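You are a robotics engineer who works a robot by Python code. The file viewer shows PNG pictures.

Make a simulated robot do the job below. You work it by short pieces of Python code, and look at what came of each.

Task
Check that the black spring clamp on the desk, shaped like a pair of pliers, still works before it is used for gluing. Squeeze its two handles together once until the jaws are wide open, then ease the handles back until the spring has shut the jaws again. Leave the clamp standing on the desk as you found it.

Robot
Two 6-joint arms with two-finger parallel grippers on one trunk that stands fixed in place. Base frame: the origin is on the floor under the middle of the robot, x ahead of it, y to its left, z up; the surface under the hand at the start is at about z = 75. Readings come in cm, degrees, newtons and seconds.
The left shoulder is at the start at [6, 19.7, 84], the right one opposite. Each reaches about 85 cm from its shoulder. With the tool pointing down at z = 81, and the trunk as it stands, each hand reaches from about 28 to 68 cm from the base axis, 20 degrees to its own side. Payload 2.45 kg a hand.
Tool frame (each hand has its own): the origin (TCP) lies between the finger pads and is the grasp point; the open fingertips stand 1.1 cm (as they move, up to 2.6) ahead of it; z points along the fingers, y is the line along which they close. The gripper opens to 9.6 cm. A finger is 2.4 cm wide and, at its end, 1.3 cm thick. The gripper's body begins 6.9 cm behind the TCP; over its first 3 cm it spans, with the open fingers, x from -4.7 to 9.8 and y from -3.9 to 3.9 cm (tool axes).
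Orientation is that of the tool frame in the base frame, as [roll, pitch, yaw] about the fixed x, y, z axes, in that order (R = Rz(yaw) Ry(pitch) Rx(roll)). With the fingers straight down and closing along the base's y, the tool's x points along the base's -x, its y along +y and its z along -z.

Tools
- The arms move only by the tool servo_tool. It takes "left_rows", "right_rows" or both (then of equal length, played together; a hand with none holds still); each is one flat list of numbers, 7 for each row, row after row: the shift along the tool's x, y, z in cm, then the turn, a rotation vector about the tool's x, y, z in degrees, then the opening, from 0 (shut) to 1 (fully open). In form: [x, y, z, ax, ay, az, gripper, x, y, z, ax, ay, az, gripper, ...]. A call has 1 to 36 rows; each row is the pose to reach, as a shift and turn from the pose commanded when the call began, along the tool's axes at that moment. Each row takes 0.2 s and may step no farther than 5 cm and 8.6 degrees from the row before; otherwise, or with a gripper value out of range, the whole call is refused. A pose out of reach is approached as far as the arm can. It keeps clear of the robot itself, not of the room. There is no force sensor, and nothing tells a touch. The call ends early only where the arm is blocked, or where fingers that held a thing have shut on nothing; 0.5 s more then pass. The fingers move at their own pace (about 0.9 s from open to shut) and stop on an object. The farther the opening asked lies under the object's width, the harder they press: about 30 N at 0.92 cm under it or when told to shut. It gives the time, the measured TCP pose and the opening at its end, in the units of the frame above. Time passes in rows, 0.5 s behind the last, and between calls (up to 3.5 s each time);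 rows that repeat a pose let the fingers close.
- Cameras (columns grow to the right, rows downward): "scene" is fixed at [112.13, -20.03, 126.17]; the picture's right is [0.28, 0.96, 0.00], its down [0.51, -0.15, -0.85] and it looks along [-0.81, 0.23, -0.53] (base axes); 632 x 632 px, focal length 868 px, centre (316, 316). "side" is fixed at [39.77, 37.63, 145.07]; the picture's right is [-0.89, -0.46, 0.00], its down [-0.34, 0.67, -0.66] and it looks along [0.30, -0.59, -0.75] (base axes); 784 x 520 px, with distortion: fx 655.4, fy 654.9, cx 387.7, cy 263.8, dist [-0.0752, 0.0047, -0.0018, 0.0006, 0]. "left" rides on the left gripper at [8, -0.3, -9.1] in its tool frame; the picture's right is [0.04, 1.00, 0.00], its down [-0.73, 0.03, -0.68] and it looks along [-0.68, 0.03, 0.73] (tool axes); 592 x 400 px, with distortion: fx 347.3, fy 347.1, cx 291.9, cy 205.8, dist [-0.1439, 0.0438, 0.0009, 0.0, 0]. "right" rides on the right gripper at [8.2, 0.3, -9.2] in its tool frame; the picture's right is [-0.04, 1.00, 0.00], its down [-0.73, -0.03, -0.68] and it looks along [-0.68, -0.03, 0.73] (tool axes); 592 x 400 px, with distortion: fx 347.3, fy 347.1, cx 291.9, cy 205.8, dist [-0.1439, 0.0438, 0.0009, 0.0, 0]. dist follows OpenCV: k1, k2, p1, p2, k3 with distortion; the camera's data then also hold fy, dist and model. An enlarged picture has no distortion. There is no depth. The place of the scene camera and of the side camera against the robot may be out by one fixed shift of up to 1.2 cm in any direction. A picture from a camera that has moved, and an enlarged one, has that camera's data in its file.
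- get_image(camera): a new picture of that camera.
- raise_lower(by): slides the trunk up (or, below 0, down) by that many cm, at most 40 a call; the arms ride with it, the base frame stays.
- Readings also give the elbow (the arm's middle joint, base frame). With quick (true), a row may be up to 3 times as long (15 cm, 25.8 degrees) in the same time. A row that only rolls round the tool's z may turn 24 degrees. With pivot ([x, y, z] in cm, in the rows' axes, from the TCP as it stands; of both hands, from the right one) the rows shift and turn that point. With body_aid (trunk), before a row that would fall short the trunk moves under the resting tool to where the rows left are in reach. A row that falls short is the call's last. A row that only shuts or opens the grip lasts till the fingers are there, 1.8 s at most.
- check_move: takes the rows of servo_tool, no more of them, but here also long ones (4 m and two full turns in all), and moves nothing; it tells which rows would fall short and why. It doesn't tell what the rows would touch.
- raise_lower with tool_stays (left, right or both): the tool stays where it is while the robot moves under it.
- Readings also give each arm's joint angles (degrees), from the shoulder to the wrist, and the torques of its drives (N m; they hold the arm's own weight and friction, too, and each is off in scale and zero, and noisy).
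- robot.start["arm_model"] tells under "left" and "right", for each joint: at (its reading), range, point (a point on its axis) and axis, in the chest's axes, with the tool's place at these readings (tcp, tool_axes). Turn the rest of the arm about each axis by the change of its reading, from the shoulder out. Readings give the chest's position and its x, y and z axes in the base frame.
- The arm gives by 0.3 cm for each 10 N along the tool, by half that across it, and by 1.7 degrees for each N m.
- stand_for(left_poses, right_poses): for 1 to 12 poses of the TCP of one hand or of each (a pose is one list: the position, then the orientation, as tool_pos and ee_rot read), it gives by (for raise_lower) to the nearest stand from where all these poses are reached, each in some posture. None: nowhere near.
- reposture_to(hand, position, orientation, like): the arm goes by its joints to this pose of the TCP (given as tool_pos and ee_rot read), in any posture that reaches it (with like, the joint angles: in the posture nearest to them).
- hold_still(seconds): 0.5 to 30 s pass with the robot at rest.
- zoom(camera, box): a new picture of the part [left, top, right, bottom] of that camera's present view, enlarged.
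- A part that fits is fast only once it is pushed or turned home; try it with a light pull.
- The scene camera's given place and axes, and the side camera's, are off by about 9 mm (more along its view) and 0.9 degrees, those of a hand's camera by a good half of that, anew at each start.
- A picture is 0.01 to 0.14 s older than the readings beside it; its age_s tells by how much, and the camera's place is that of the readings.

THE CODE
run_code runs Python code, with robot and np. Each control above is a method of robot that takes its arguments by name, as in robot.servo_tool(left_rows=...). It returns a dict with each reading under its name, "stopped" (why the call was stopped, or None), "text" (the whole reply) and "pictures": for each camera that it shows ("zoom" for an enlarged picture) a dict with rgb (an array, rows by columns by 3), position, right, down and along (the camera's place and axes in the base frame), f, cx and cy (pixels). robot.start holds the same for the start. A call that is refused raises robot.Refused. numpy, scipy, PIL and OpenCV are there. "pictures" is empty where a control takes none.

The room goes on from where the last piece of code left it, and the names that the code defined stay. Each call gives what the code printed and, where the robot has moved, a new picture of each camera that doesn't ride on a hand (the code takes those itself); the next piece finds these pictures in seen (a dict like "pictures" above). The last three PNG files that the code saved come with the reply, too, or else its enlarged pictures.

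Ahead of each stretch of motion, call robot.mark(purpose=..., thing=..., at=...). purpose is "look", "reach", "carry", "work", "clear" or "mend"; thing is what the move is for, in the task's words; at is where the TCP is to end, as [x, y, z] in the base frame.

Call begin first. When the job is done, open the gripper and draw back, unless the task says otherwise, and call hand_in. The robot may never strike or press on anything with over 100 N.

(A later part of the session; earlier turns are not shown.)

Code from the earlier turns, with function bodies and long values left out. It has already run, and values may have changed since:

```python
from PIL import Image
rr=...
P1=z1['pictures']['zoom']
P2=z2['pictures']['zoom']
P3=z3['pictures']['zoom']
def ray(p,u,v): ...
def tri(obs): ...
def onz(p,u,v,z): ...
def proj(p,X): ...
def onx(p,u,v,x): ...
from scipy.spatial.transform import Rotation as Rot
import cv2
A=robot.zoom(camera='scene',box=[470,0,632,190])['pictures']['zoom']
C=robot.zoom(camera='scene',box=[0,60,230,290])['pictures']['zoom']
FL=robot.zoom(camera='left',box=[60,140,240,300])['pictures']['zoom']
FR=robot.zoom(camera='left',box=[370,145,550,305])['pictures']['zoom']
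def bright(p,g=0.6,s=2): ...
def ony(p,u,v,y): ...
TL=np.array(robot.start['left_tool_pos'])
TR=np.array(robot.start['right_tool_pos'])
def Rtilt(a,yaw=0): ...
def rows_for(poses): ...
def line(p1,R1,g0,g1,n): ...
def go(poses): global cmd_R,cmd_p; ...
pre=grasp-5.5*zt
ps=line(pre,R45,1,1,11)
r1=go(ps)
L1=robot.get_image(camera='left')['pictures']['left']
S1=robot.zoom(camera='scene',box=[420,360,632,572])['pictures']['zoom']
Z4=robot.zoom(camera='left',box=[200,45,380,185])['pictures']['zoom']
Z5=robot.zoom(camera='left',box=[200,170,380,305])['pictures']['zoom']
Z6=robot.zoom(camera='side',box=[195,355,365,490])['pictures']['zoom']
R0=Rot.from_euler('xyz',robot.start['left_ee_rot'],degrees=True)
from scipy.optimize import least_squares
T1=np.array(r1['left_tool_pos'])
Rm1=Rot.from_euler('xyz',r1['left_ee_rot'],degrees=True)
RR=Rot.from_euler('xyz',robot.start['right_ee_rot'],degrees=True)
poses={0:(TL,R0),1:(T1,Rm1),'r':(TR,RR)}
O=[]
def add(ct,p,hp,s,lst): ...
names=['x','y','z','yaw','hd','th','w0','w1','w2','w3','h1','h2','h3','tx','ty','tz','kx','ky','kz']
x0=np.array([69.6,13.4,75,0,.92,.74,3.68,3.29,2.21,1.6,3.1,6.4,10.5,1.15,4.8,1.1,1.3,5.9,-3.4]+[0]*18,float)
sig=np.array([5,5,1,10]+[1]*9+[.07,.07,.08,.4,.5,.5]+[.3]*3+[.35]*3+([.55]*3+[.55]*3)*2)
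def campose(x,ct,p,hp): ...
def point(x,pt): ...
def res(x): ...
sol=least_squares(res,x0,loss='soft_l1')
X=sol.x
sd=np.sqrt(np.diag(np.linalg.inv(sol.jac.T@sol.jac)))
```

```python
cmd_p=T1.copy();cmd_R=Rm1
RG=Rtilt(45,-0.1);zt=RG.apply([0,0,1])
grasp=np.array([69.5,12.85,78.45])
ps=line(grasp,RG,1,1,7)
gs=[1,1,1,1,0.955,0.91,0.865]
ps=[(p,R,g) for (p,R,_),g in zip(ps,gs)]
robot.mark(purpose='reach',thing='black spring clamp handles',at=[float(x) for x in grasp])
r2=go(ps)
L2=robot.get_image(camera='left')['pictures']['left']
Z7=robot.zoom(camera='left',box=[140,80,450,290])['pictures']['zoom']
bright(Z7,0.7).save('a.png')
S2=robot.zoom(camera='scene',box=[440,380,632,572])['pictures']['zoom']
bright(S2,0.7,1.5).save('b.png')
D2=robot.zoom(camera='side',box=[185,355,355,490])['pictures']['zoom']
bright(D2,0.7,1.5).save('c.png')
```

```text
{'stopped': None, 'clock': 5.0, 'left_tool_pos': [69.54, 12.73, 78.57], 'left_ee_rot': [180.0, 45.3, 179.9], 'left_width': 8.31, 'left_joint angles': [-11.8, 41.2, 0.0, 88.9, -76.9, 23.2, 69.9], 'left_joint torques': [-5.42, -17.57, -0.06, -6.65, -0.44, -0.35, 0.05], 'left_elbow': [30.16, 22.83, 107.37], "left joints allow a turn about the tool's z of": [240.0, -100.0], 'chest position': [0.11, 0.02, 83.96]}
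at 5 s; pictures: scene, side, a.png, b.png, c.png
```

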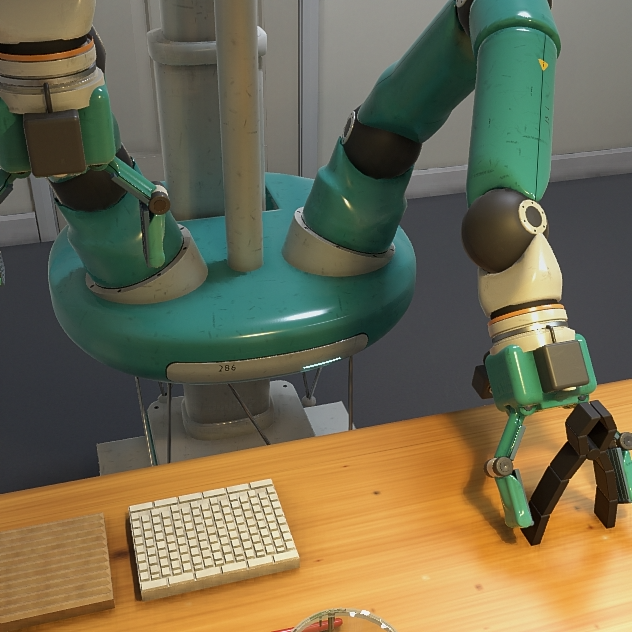

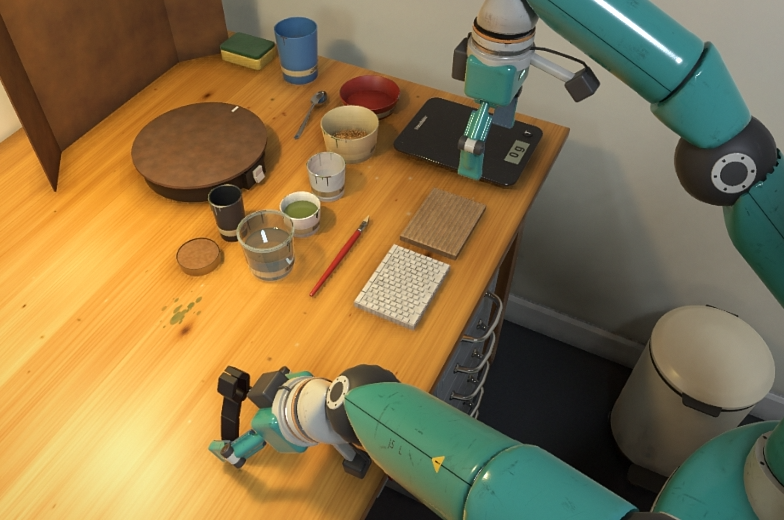

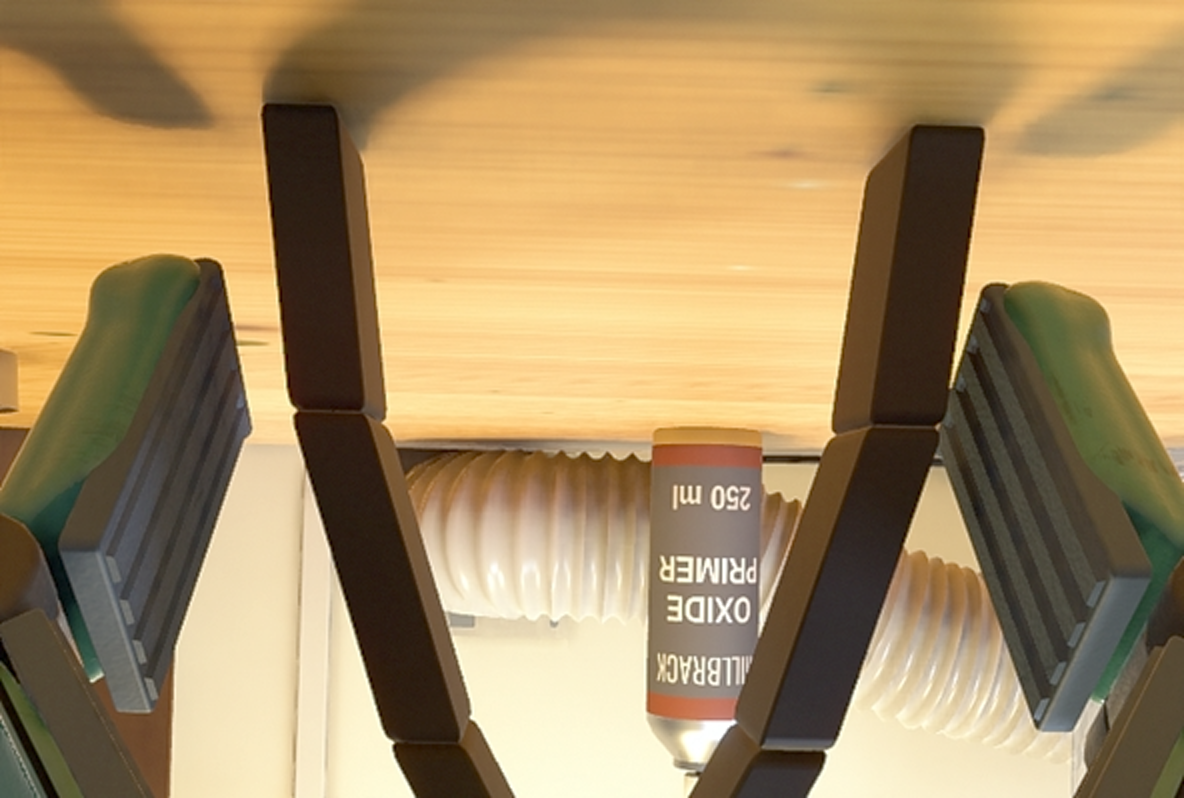

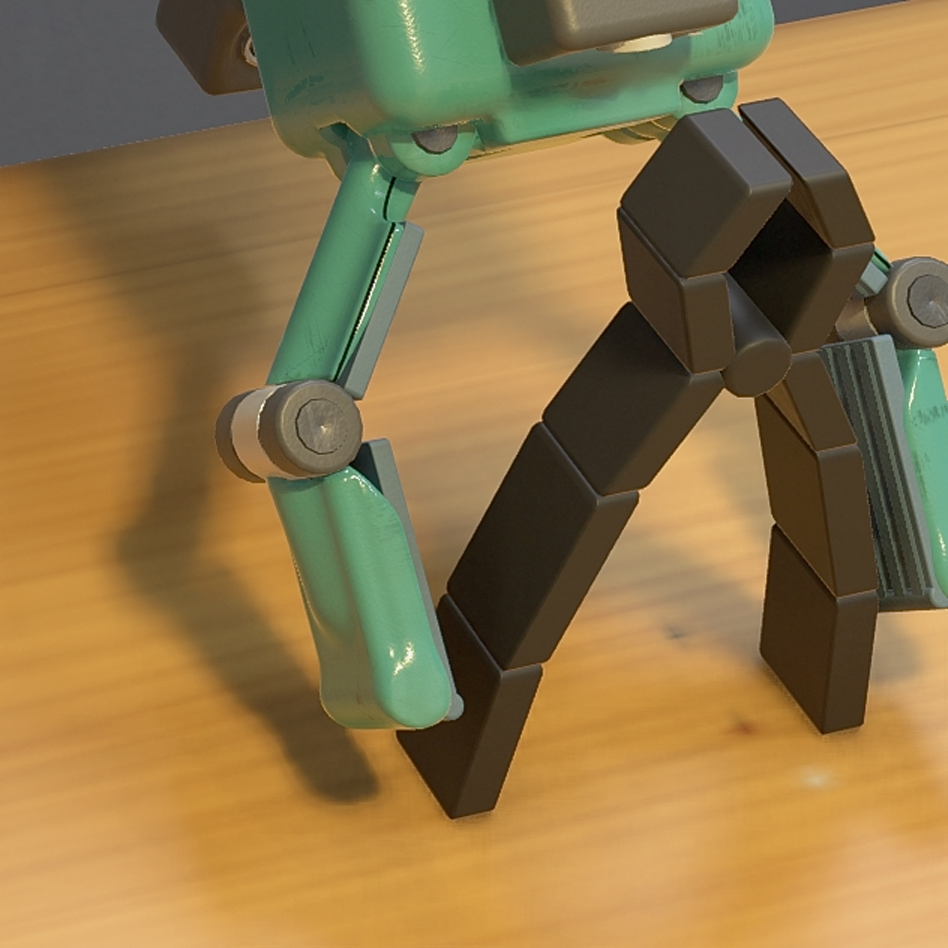

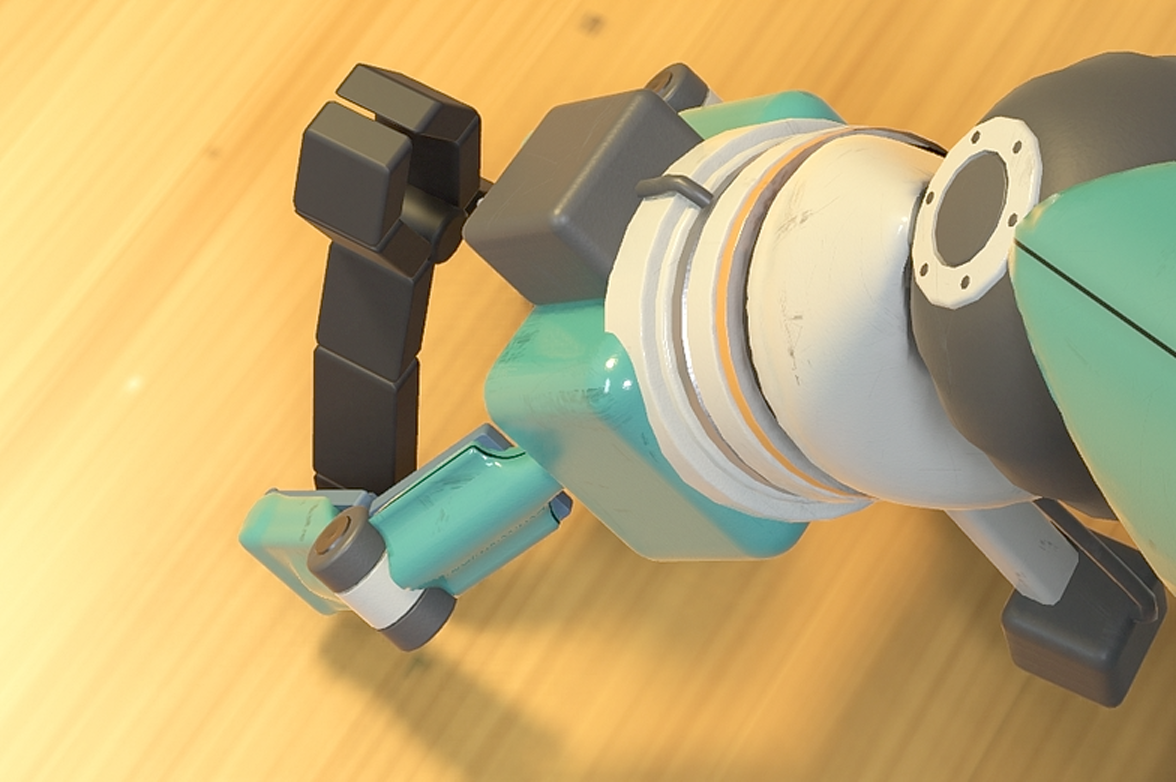

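```python
T2=np.array(r2['left_tool_pos']);Rm2=Rot.from_euler('xyz',r2['left_ee_rot'],degrees=True);poses[2]=(T2,Rm2)
add('hand',Z7,2,2,[(('c',0,-1,-1,0),261,103),(('c',0,-1,-1,1),336,105),(('c',0,-1,1,1),912,124),(('c',0,-1,1,0),986,127),(('c',1,-1,-1,0),290,410),(('c',1,-1,-1,1),364,412),(('c',1,-1,1,1),871,425),(('c',1,-1,1,0),943,427),(('c',2,-1,-1,0),388,742),(('c',2,-1,1,0),831,751),
 (('f',2,'tip',1,-1),220,261),(('f',2,'tip',-1,-1),252,433),(('f',2,'tip',1,1),982,286),(('f',2,'tip',-1,1),939,455)])
add('scene',S2,None,1.5,[(('f',2,'kn',-1,-1),323,426),(('f',2,'kn',-1,1),932,299),(('f',2,'tip',-1,-1),463,713)])
add('side',D2,None,1.5,[(('f',2,'kn',-1,1),335,535)])
x0=np.r_[x0[:37],0.5];sig=np.r_[sig[:37],0.3];sig[19:22]=0.5
_point=point
def point(x,pt):
    P=_point(x,pt)
    if pt[0]=='f' and pt[1]==2: P=P+Rm2.apply([0,-pt[4]*(9.6-8.31)/2,x[37]])
    return P
sol=least_squares(res,x0,loss='soft_l1');X=sol.x
sd=np.sqrt(np.diag(np.linalg.inv(sol.jac.T@sol.jac)))
print([(n,round(float(a),2),round(float(b),2)) for n,a,b in zip(names,X,sd)])
print(X[19:37].round(2).reshape(3,6),'adv',X[37],sd[37],np.sqrt(np.mean(sol.fun**2)),np.abs(sol.fun).max())
# link base pivots and knuckles in the tool frame, from the scene camera
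def ontool(q,u,v,T,R,xt):
    o,d=ray(q,u,v);o=R.inv().apply(o-T);d=R.inv().apply(d);return (o+d*(xt-o[0])/d[0]).round(2)
q=campose(X,'scene',S2,None)
for xt in(-1.4,-1.7,-2.0):print(xt,[ontool(q,u/1.5,v/1.5,T2,Rm2,xt) for u,v in((323,426),(932,299),(435,131),(702,81))])
print('pad lowest corner',point(X,('f',2,'tip',1,1)),point(X,('f',2,'tip',1,-1)))
```

```text
[('x', 70.05, 0.08), ('y', 12.89, 0.02), ('z', 74.98, 0.08), ('yaw', -0.26, 0.22), ('hd', 0.94, 0.01), ('th', 0.77, 0.02), ('w0', 3.76, 0.02), ('w1', 3.37, 0.02), ('w2', 2.26, 0.02), ('w3', 1.65, 0.02), ('h1', 3.16, 0.02), ('h2', 6.54, 0.03), ('h3', 10.7, 0.04), ('tx', 1.22, 0.02), ('ty', 4.86, 0.03), ('tz', 0.99, 0.1), ('kx', 1.36, 0.05), ('ky', 6.15, 0.04), ('kz', -3.71, 0.1)]
[[ 0.93 -0.28 -0.96 -0.14 -0.65  0.31]
 [ 0.24 -1.04  0.82  0.3  -0.5  -0.23]
 [-0.1   0.29  0.49 -0.3   0.26 -0.47]] adv 0.7262219990921843 0.04442252102675701 0.9905543901666943 3.1833796412909092
-1.4 [array([-1.4 , -5.48, -2.93]), array([-1.4 ,  5.37, -2.98]), array([-1.4 , -2.44, -7.08]), array([-1.4 ,  2.35, -7.09])]
-1.7 [array([-1.7 , -5.61, -2.93]), array([-1.7 ,  5.18, -2.98]), array([-1.7 , -2.59, -7.07]), array([-1.7 ,  2.18, -7.07])]
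-2.0 [array([-2.  , -5.75, -2.94]), array([-2.  ,  5.  , -2.99]), array([-2.  , -2.74, -7.05]), array([-2.  ,  2.01, -7.05])]
pad lowest corner [69.909845   16.94762976 76.50114995] [69.89512048  8.51110494 76.50114995]
at 5 s; pictures: none, as the robot has not moved
```

```python
adv=lambda w:np.sqrt(5.1**2-((w-2.25)/2)**2)
g0=cmd_p+np.array([-0.05,0.15,0])
def hold_pose(w): return g0-zt*max(0,adv(w)-adv(7.2))
ws=list(np.arange(7.9,2.29,-0.4))
ps=[(hold_pose(w+0.25),RG,w/9.6) for w in ws]
robot.mark(purpose='work',thing='black spring clamp handles',at=[float(x) for x in ps[-1][0]])
r3=go(ps)
def look():
    a=robot.zoom(camera='left',box=[100,80,490,350])['pictures']['zoom'];bright(a,0.7).save('a.png')
    b=robot.zoom(camera='scene',box=[440,380,632,572])['pictures']['zoom'];bright(b,0.7,1.5).save('b.png')
    c=robot.zoom(camera='side',box=[185,345,355,480])['pictures']['zoom'];bright(c,0.7,1.5).save('c.png')
    return a,b,c
V3=look()
```

```text
{'stopped': None, 'clock': 9.8, 'left_tool_pos': [69.13, 13.02, 78.78], 'left_ee_rot': [179.9, 45.0, 179.9], 'left_width': 3.84, 'left_joint angles': [-11.9, 40.1, 0.0, 89.8, -76.1, 23.4, 69.2], 'left_joint torques': [-5.13, -17.49, -0.28, -6.33, -0.27, -0.12, 0.02], 'left_elbow': [29.64, 22.87, 107.67], "left joints allow a turn about the tool's z of": [240.0, -100.0], 'chest position': [0.11, 0.02, 83.96]}
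at 10 s; pictures: scene, side, a.png, b.png, c.png
```

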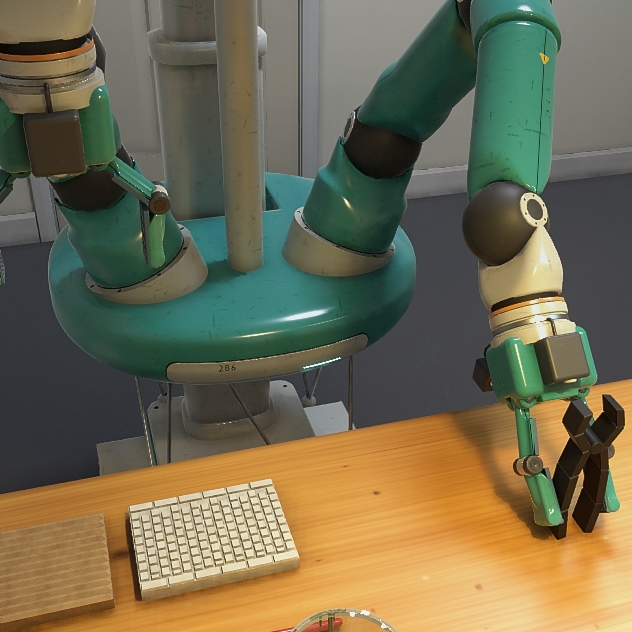

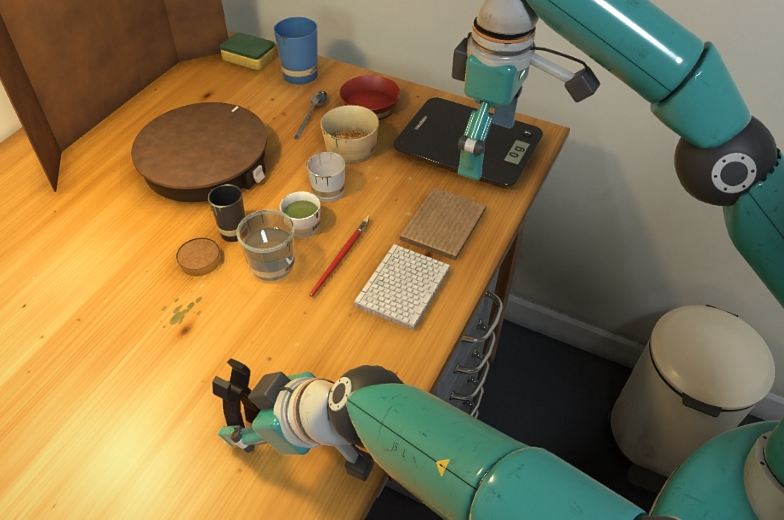

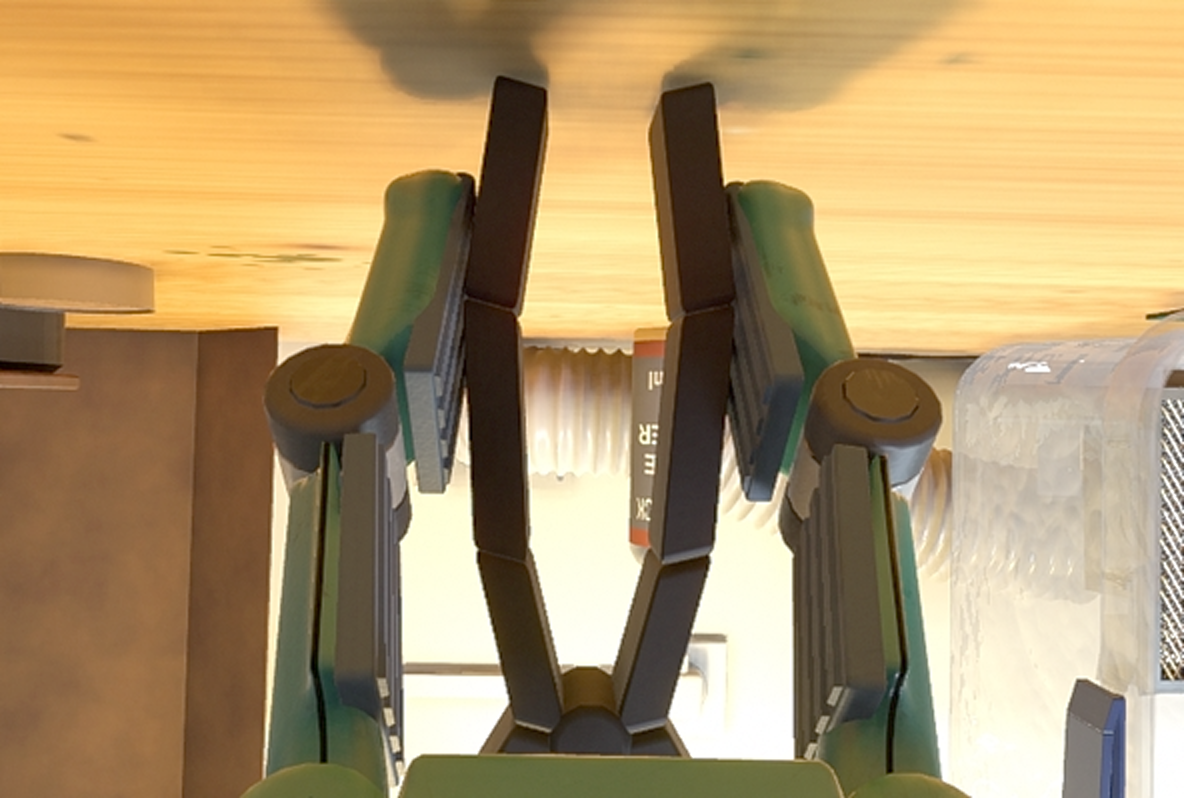

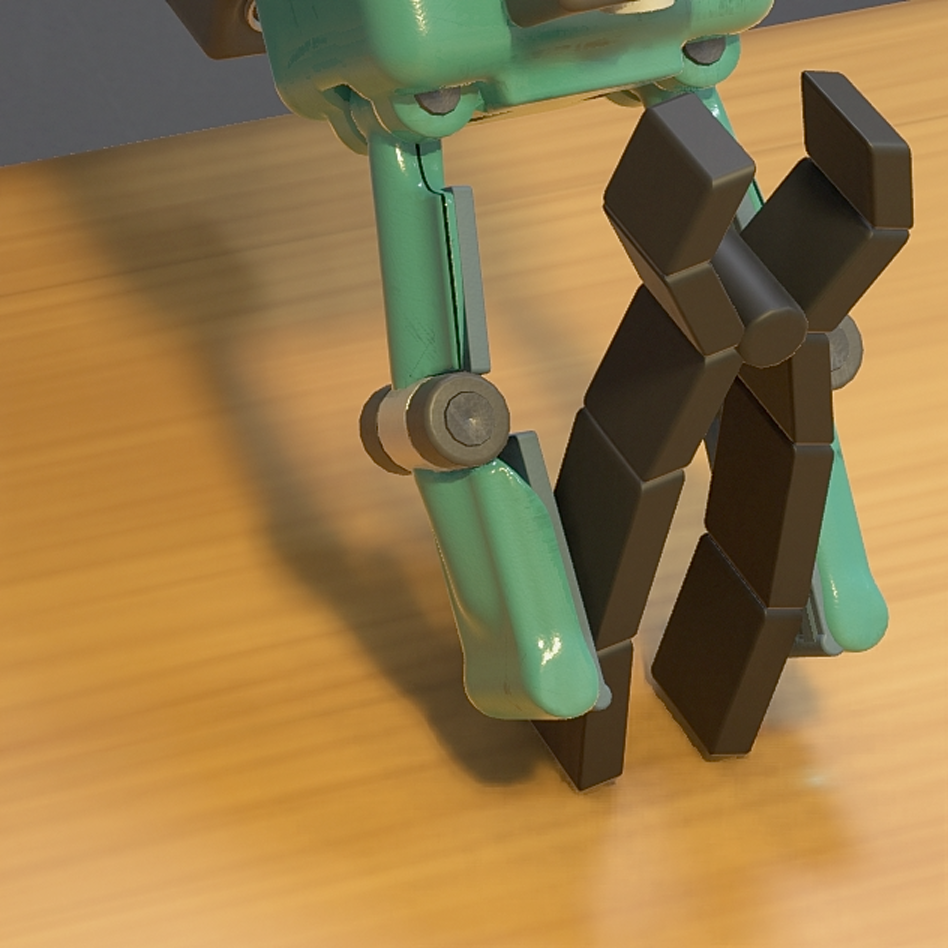

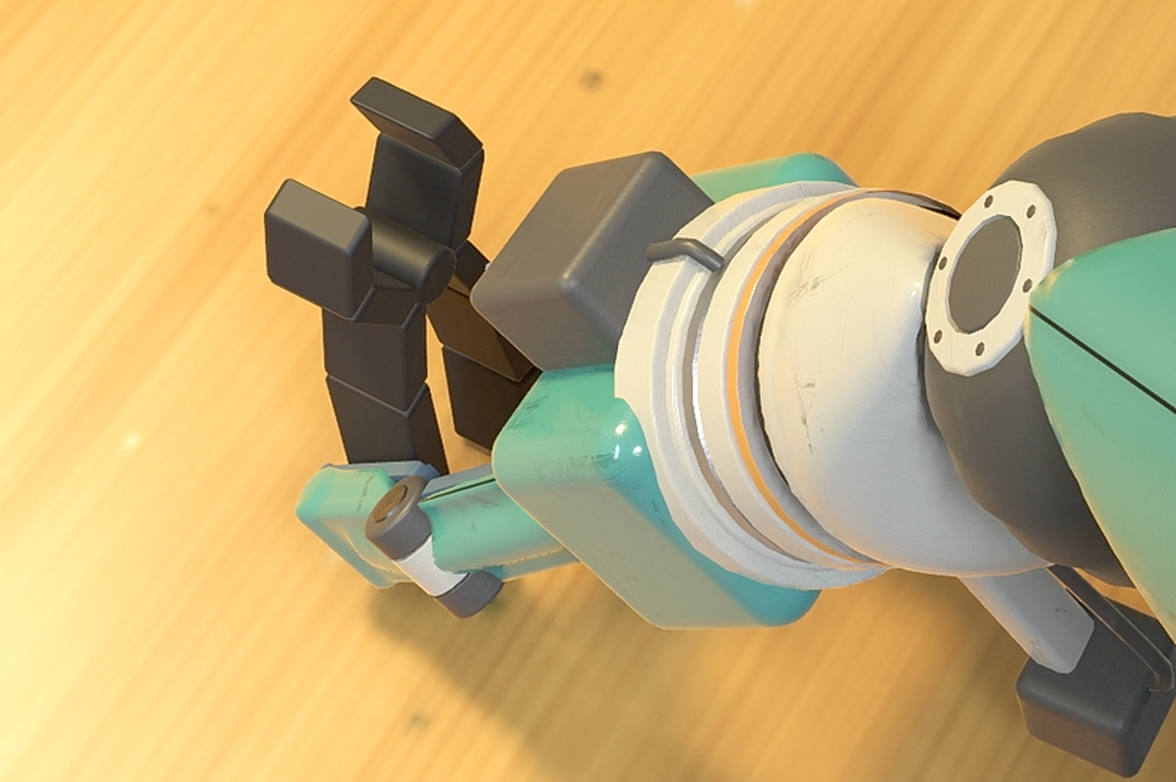

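```python
print(r3['text'])
T3=np.array(r3['left_tool_pos']);Rm3=Rot.from_euler('xyz',r3['left_ee_rot'],degrees=True);poses[3]=(T3,Rm3)
qa=campose(X,'hand',V3[0],3);qb=campose(X,'scene',V3[1],None);qc=campose(X,'side',V3[2],None)
HP=8.68
def cpt(y,pt):
    lv,sx,sy,inn=pt
    v=np.array([sx*X[4],sy*(X[6+lv]-inn*X[5]),(0 if lv==0 else X[9+lv])-HP])
    v=Rot.from_euler('x',-sy*y[6],degrees=True).apply(v)
    return y[:3]+Rot.from_euler('xyz',y[3:6],degrees=True).apply(v)
ob=[(qa,2,(0,-1,-1,0),497,74),(qa,2,(0,-1,-1,1),547,89),(qa,2,(0,-1,1,1),662,92),(qa,2,(0,-1,1,0),714,81),(qa,2,(1,-1,-1,0),465,297),(qa,2,(1,-1,1,0),733,303),(qa,2,(1,-1,-1,1),514,309),(qa,2,(1,-1,1,1),683,315),(qa,2,(2,-1,-1,0),475,548),(qa,2,(2,-1,1,0),712,555),
(qb,1.5,(0,1,-1,0),582,793),(qb,1.5,(0,1,1,0),751,754),(qb,1.5,(0,1,1,1),709,756),(qb,1.5,(0,-1,1,1),650,673),(qb,1.5,(2,1,-1,0),642,483),(qb,1.5,(2,1,1,0),833,443),(qb,1.5,(3,1,-1,0),667,278),(qb,1.5,(3,1,1,0),913,228),(qb,1.5,(3,-1,-1,0),602,204),
(qc,1.5,(3,1,1,0),267,281),(qc,1.5,(3,-1,1,0),354,321),(qc,1.5,(3,-1,-1,0),485,148),(qc,1.5,(2,1,1,0),326,374),(qc,1.5,(2,-1,1,0),408,414)]
def fitc(ob,y0):
    def f(y):
        r=[]
        for q,s,pt,u,v in ob:
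            P=cpt(y,pt);r+=list((proj(q,P)-[u/s,v/s])*((P-q['position'])@q['along'])/q['f'])
        return np.array(r)
    s=least_squares(f,y0);print(s.x.round(2),'rms',np.sqrt(np.mean(s.fun**2)).round(3))
    print('feet',[cpt(s.x,(0,sx,sy,0)).round(2) for sx in(-1,1) for sy in(-1,1)]);return s.x
Y3=fitc(ob,[70,13,84.3,0,0,0,14])
```

```text
clock: 9.8
left_tool_pos: [69.13, 13.02, 78.78]
left_ee_rot: [179.9, 45.0, 179.9]
left_width: 3.84
left_joint angles: [-11.9, 40.1, 0.0, 89.8, -76.1, 23.4, 69.2]
left_joint torques: [-5.13, -17.49, -0.28, -6.33, -0.27, -0.12, 0.02]
left_elbow: [29.64, 22.87, 107.67]
right_tool_pos: [56.55, -22.16, 98.03]
right_ee_rot: [180.0, -0.1, 179.9]
right_width: 9.58
right_joint angles: [-11.4, 45.9, 0.0, 21.4, -21.8, 115.2, 2.5]
right_joint torques: [-5.96, -16.68, 0.07, -5.35, 0.08, -0.12, -0.11]
right_elbow: [32.05, -22.11, 105.31]
left joints allow a turn about the tool's z of: [240.0, -100.0]
trunk travel left (down, up): [-31.5, 27.5]
chest position: [0.11, 0.02, 83.96]
chest axes: [[1.0, 0.0, -0.0008], [0.0, 1.0, 0.0001], [0.0008, -0.0001, 1.0]]
[7.012e+01 1.298e+01 8.430e+01 1.000e-02 3.200e-01 7.000e-02 1.405e+01] rms 0.031
feet [array([69.13, 11.44, 74.97]), array([69.12, 14.52, 74.97]), array([71.01, 11.44, 74.96]), array([71.01, 14.52, 74.96])]
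at 10 s; pictures: none, as the robot has not moved
```

```python
robot.mark(purpose='work',thing='black spring clamp handles',at=[float(x) for x in g0])
r4=go([(hold_pose(3.5),RG,2.9/9.6),(hold_pose(3.84),RG,3.35/9.6)])
```

```text
{'stopped': None, 'clock': 10.8, 'left_tool_pos': [69.16, 12.95, 78.81], 'left_ee_rot': [179.8, 45.0, 179.9], 'left_width': 3.99, 'left_joint angles': [-12.0, 40.2, 0.0, 89.8, -76.2, 23.5, 69.3], 'left_joint torques': [-5.9, -16.41, -0.06, -6.12, -0.24, -0.42, -0.01], 'left_elbow': [29.64, 23.1, 107.43], "left joints allow a turn about the tool's z of": [240.0, -100.0], 'chest position': [0.09, 0.02, 83.96]}
at 11 s; pictures: scene, side
```

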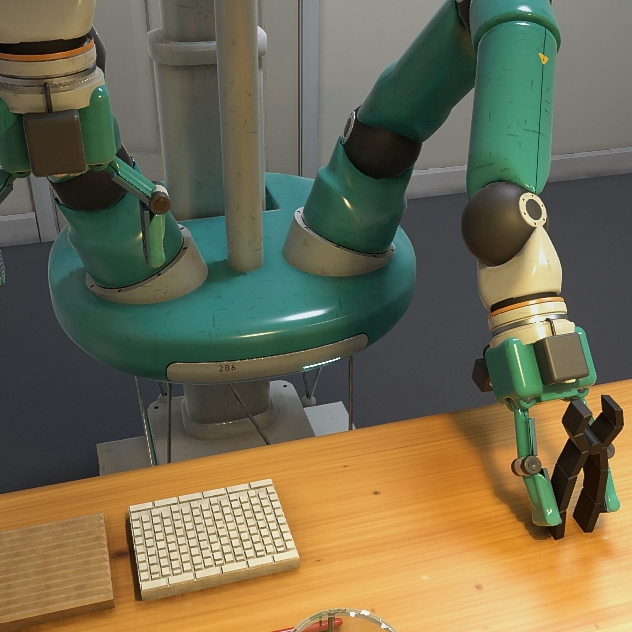

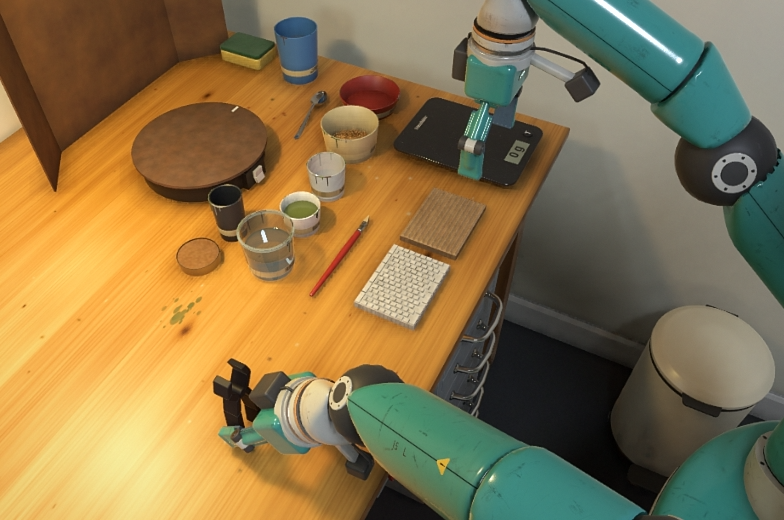

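```python
V4=look()
rr=robot.get_image(camera='left');print(rr['left_width'],rr['clock'],rr['left_tool_pos'])
T4=np.array(rr['left_tool_pos']);poses[4]=(T4,Rot.from_euler('xyz',rr['left_ee_rot'],degrees=True))
qs={id(qa):(0,campose(X,'hand',V4[0],4)),id(qb):(1,campose(X,'scene',V4[1],None)),id(qc):(2,campose(X,'side',V4[2],None))}
gray=lambda p:cv2.cvtColor((255*(p['rgb']/255.)**0.6).astype(np.uint8),cv2.COLOR_RGB2GRAY)
ob4=[]
for q,s,pt,u,v in ob:
    i,q2=qs[id(q)]
    n,st,_=cv2.calcOpticalFlowPyrLK(gray(V3[i]),gray(V4[i]),np.float32([[[u/s,v/s]]]),None,winSize=(17,17),maxLevel=2)
    ob4.append((q2,1,pt,*n[0,0]))
Y4=fitc(ob4,Y3)
```

```text
Traceback (most recent call last):
  File "code15", line 2, in <module>
    rr=robot.get_image(camera='left');print(rr['left_width'],rr['clock'],rr['left_tool_pos'])
                                            ~~^^^^^^^^^^^^^^
KeyError: 'left_width'
at 11 s; pictures: a.png, b.png, c.png
```

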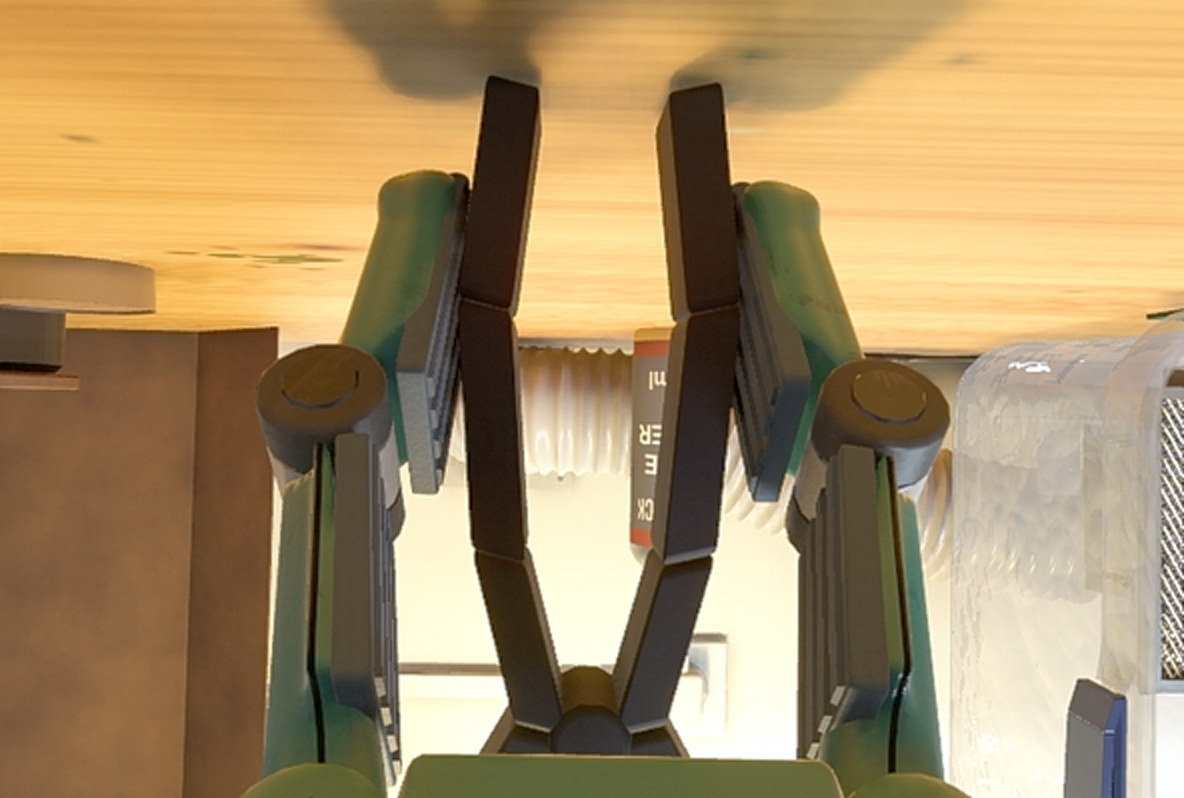

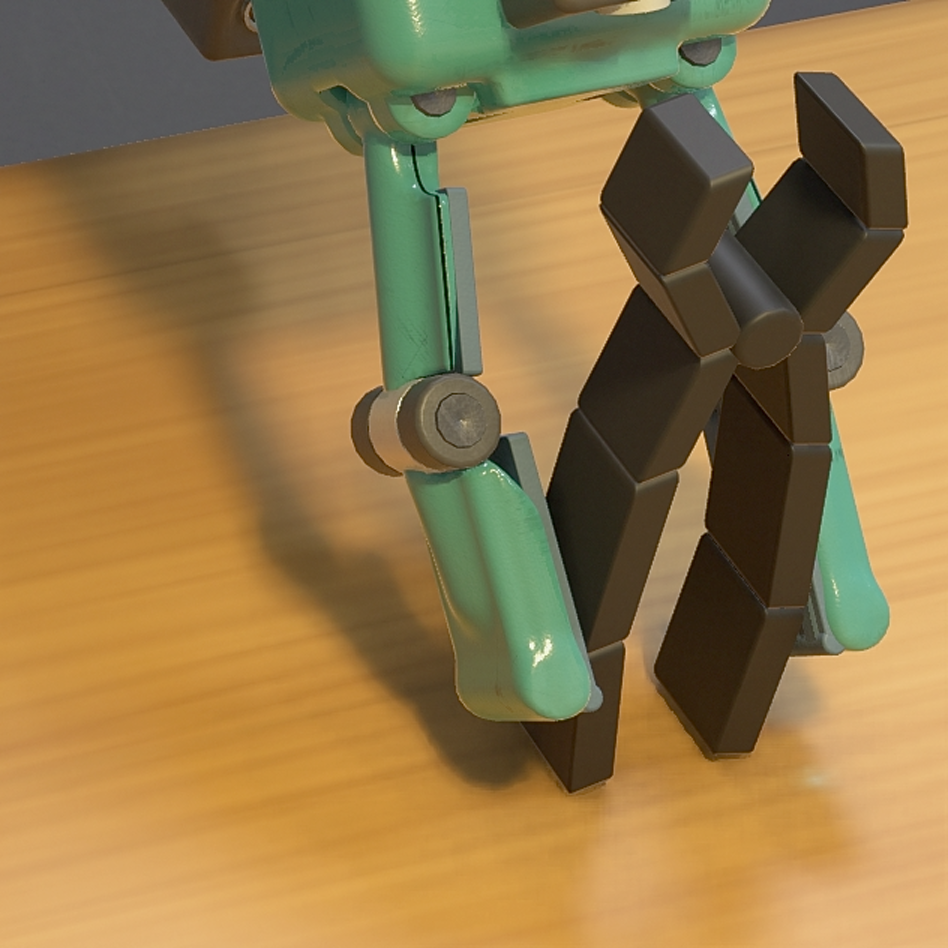

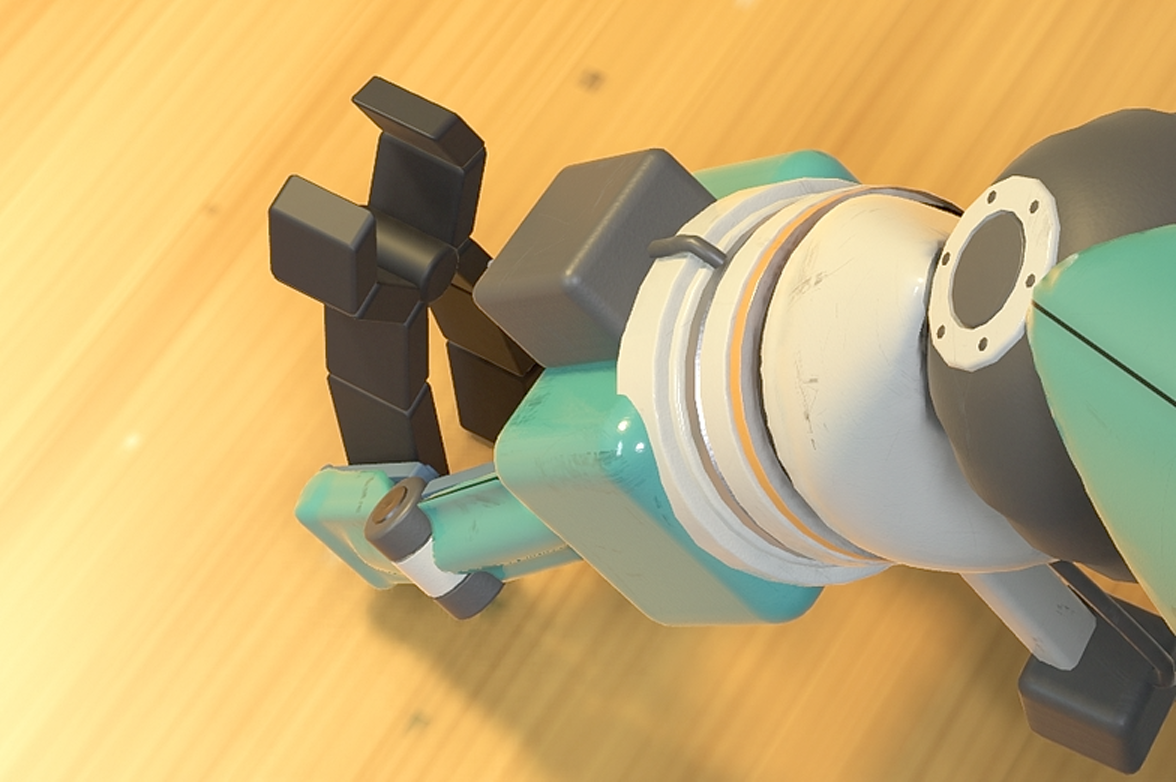

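```python
ws=[3.35+0.33*i for i in range(1,15)]
ps=[(hold_pose(w+0.2),RG,w/9.6) for w in ws]
robot.mark(purpose='work',thing='black spring clamp handles',at=[float(x) for x in ps[-1][0]])
r5=go(ps)
V5=look()
```

```text
{'stopped': None, 'clock': 15.1, 'left_tool_pos': [69.63, 12.99, 78.32], 'left_ee_rot': [180.0, 45.0, -180.0], 'left_width': 7.96, 'left_joint angles': [-11.5, 41.2, 0.0, 88.7, -76.0, 23.1, 68.8], 'left_joint torques': [-5.02, -17.19, 0.02, -7.24, -0.27, -0.26, -0.05], 'left_elbow': [30.14, 22.76, 107.19], "left joints allow a turn about the tool's z of": [240.0, -100.0], 'chest position': [0.11, 0.02, 83.96]}
at 15 s; pictures: scene, side, a.png, b.png, c.png
```

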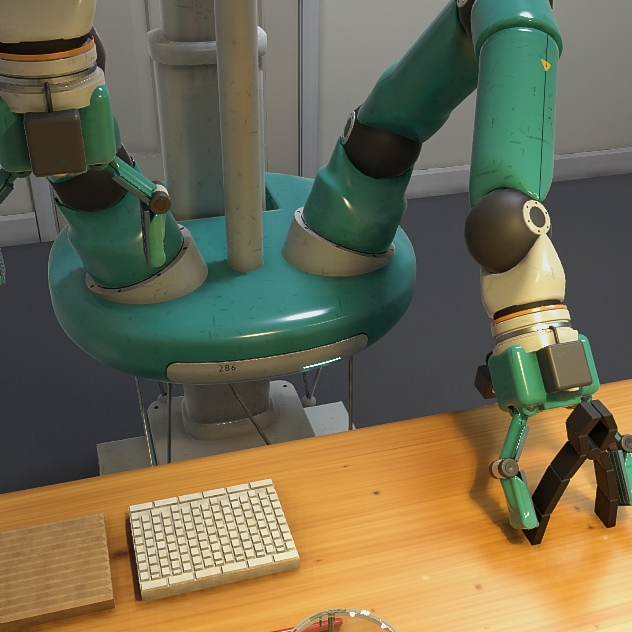

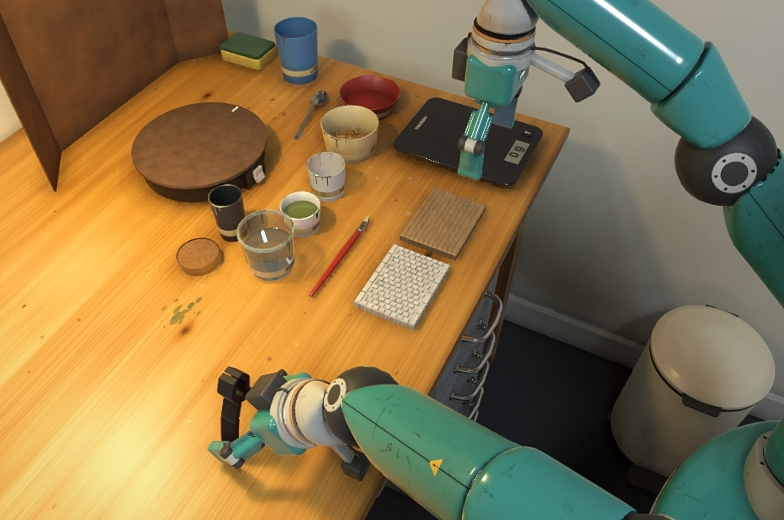

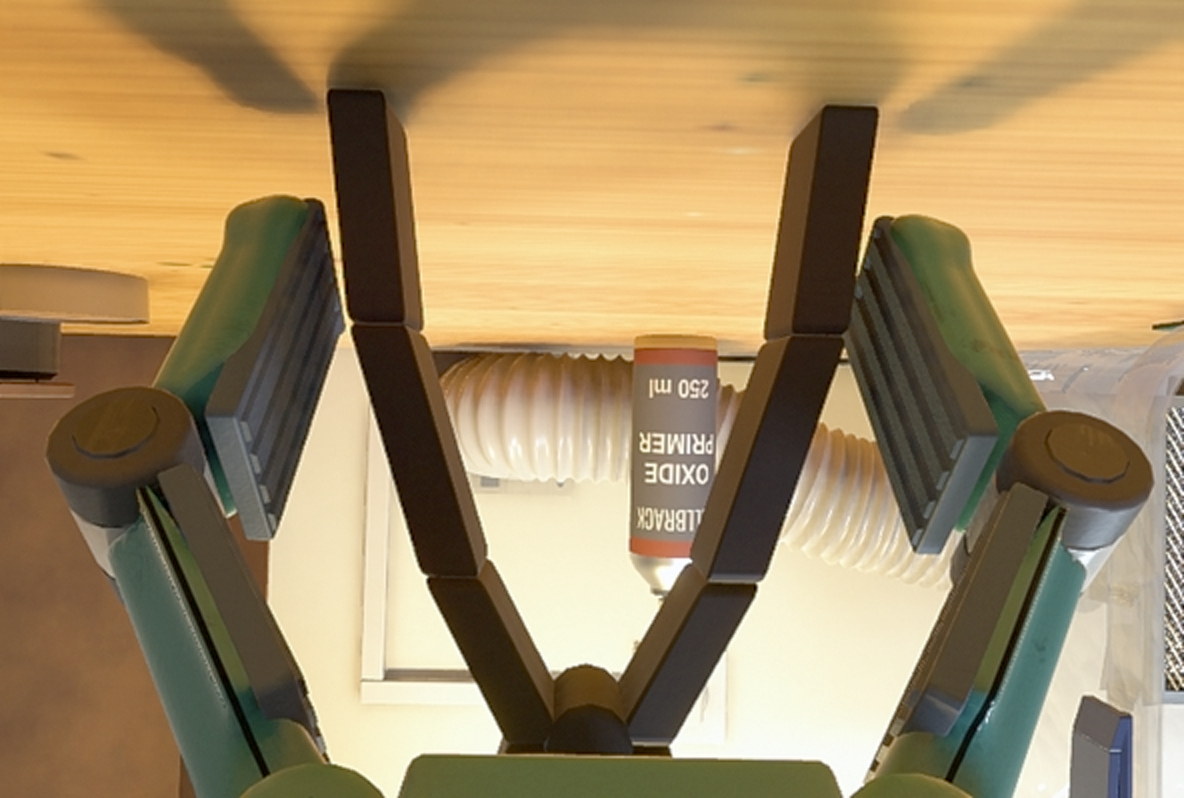

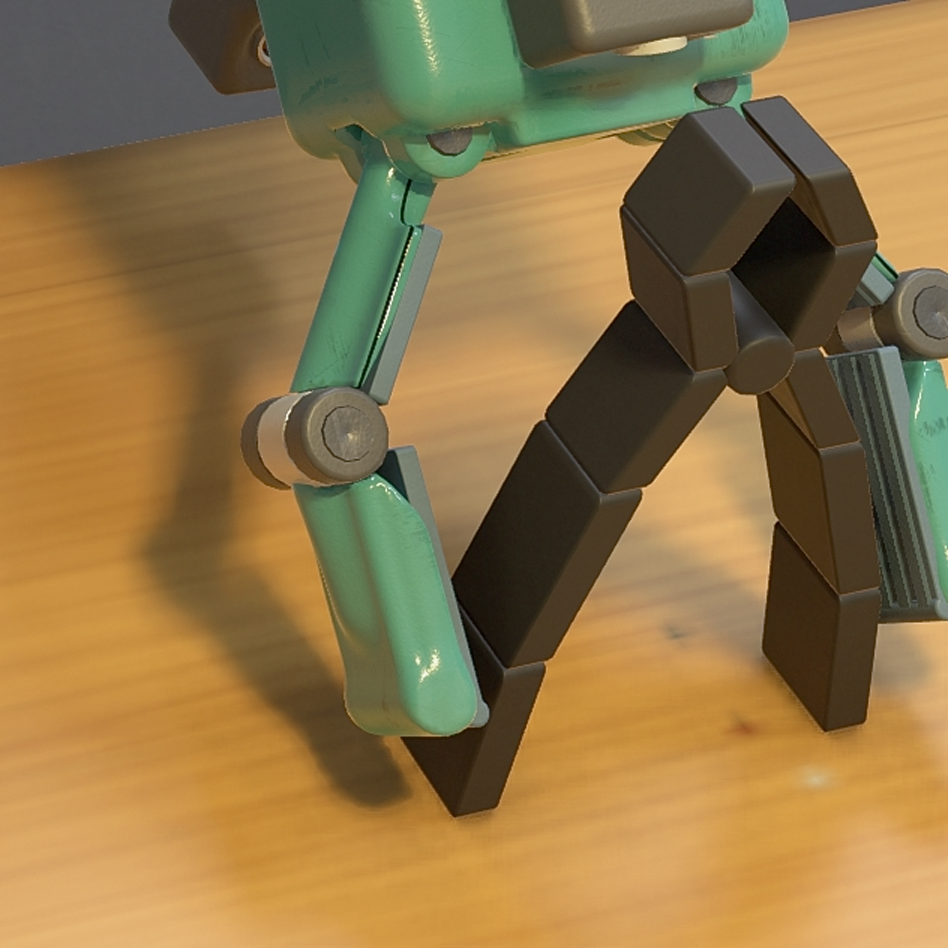

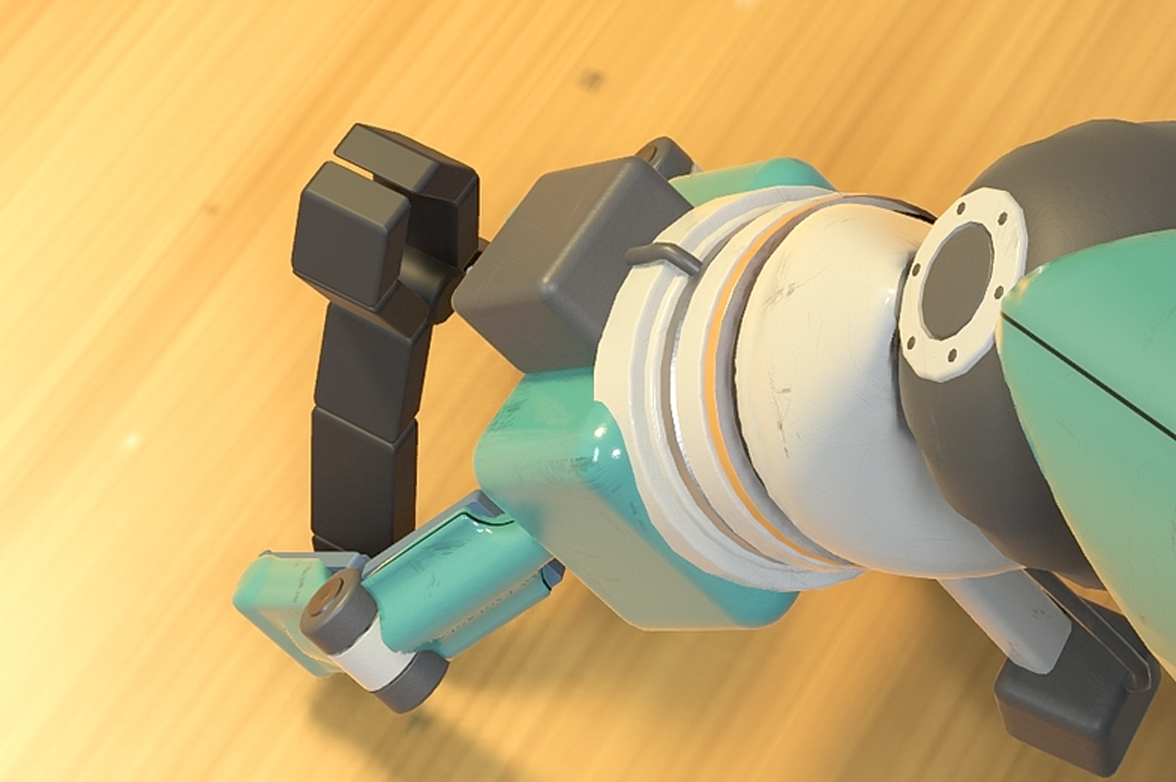

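```python
end=cmd_p-16*zt
ps=line(end,RG,1,1,8)
print(robot.check_move(left_rows=rows_for(ps))['text'])
robot.mark(purpose='clear',thing='black spring clamp',at=[float(x) for x in end])
r6=go(ps)
E=robot.zoom(camera='scene',box=[480,385,632,560])['pictures']['zoom']
Image.fromarray(np.hstack([P1['rgb'],E['rgb']])).save('a.png')
bright(robot.get_image(camera='left')['pictures']['left'],0.8).save('b.png')
```

```text
every row is in reach
{'stopped': None, 'clock': 17.2, 'left_tool_pos': [58.19, 12.99, 89.59], 'left_ee_rot': [179.9, 45.2, 179.9], 'left_width': 9.57, 'left_joint angles': [-20.5, 17.2, 0.0, 107.2, -65.4, 31.6, 62.9], 'left_joint torques': [-3.49, -11.54, -0.06, -7.5, -0.34, -0.36, -0.07], 'left_elbow': [18.29, 25.89, 114.78], "left joints allow a turn about the tool's z of": [230.0, -110.0], 'chest position': [0.1, 0.02, 83.96]}
at 17 s; pictures: scene, side, a.png, b.png
```

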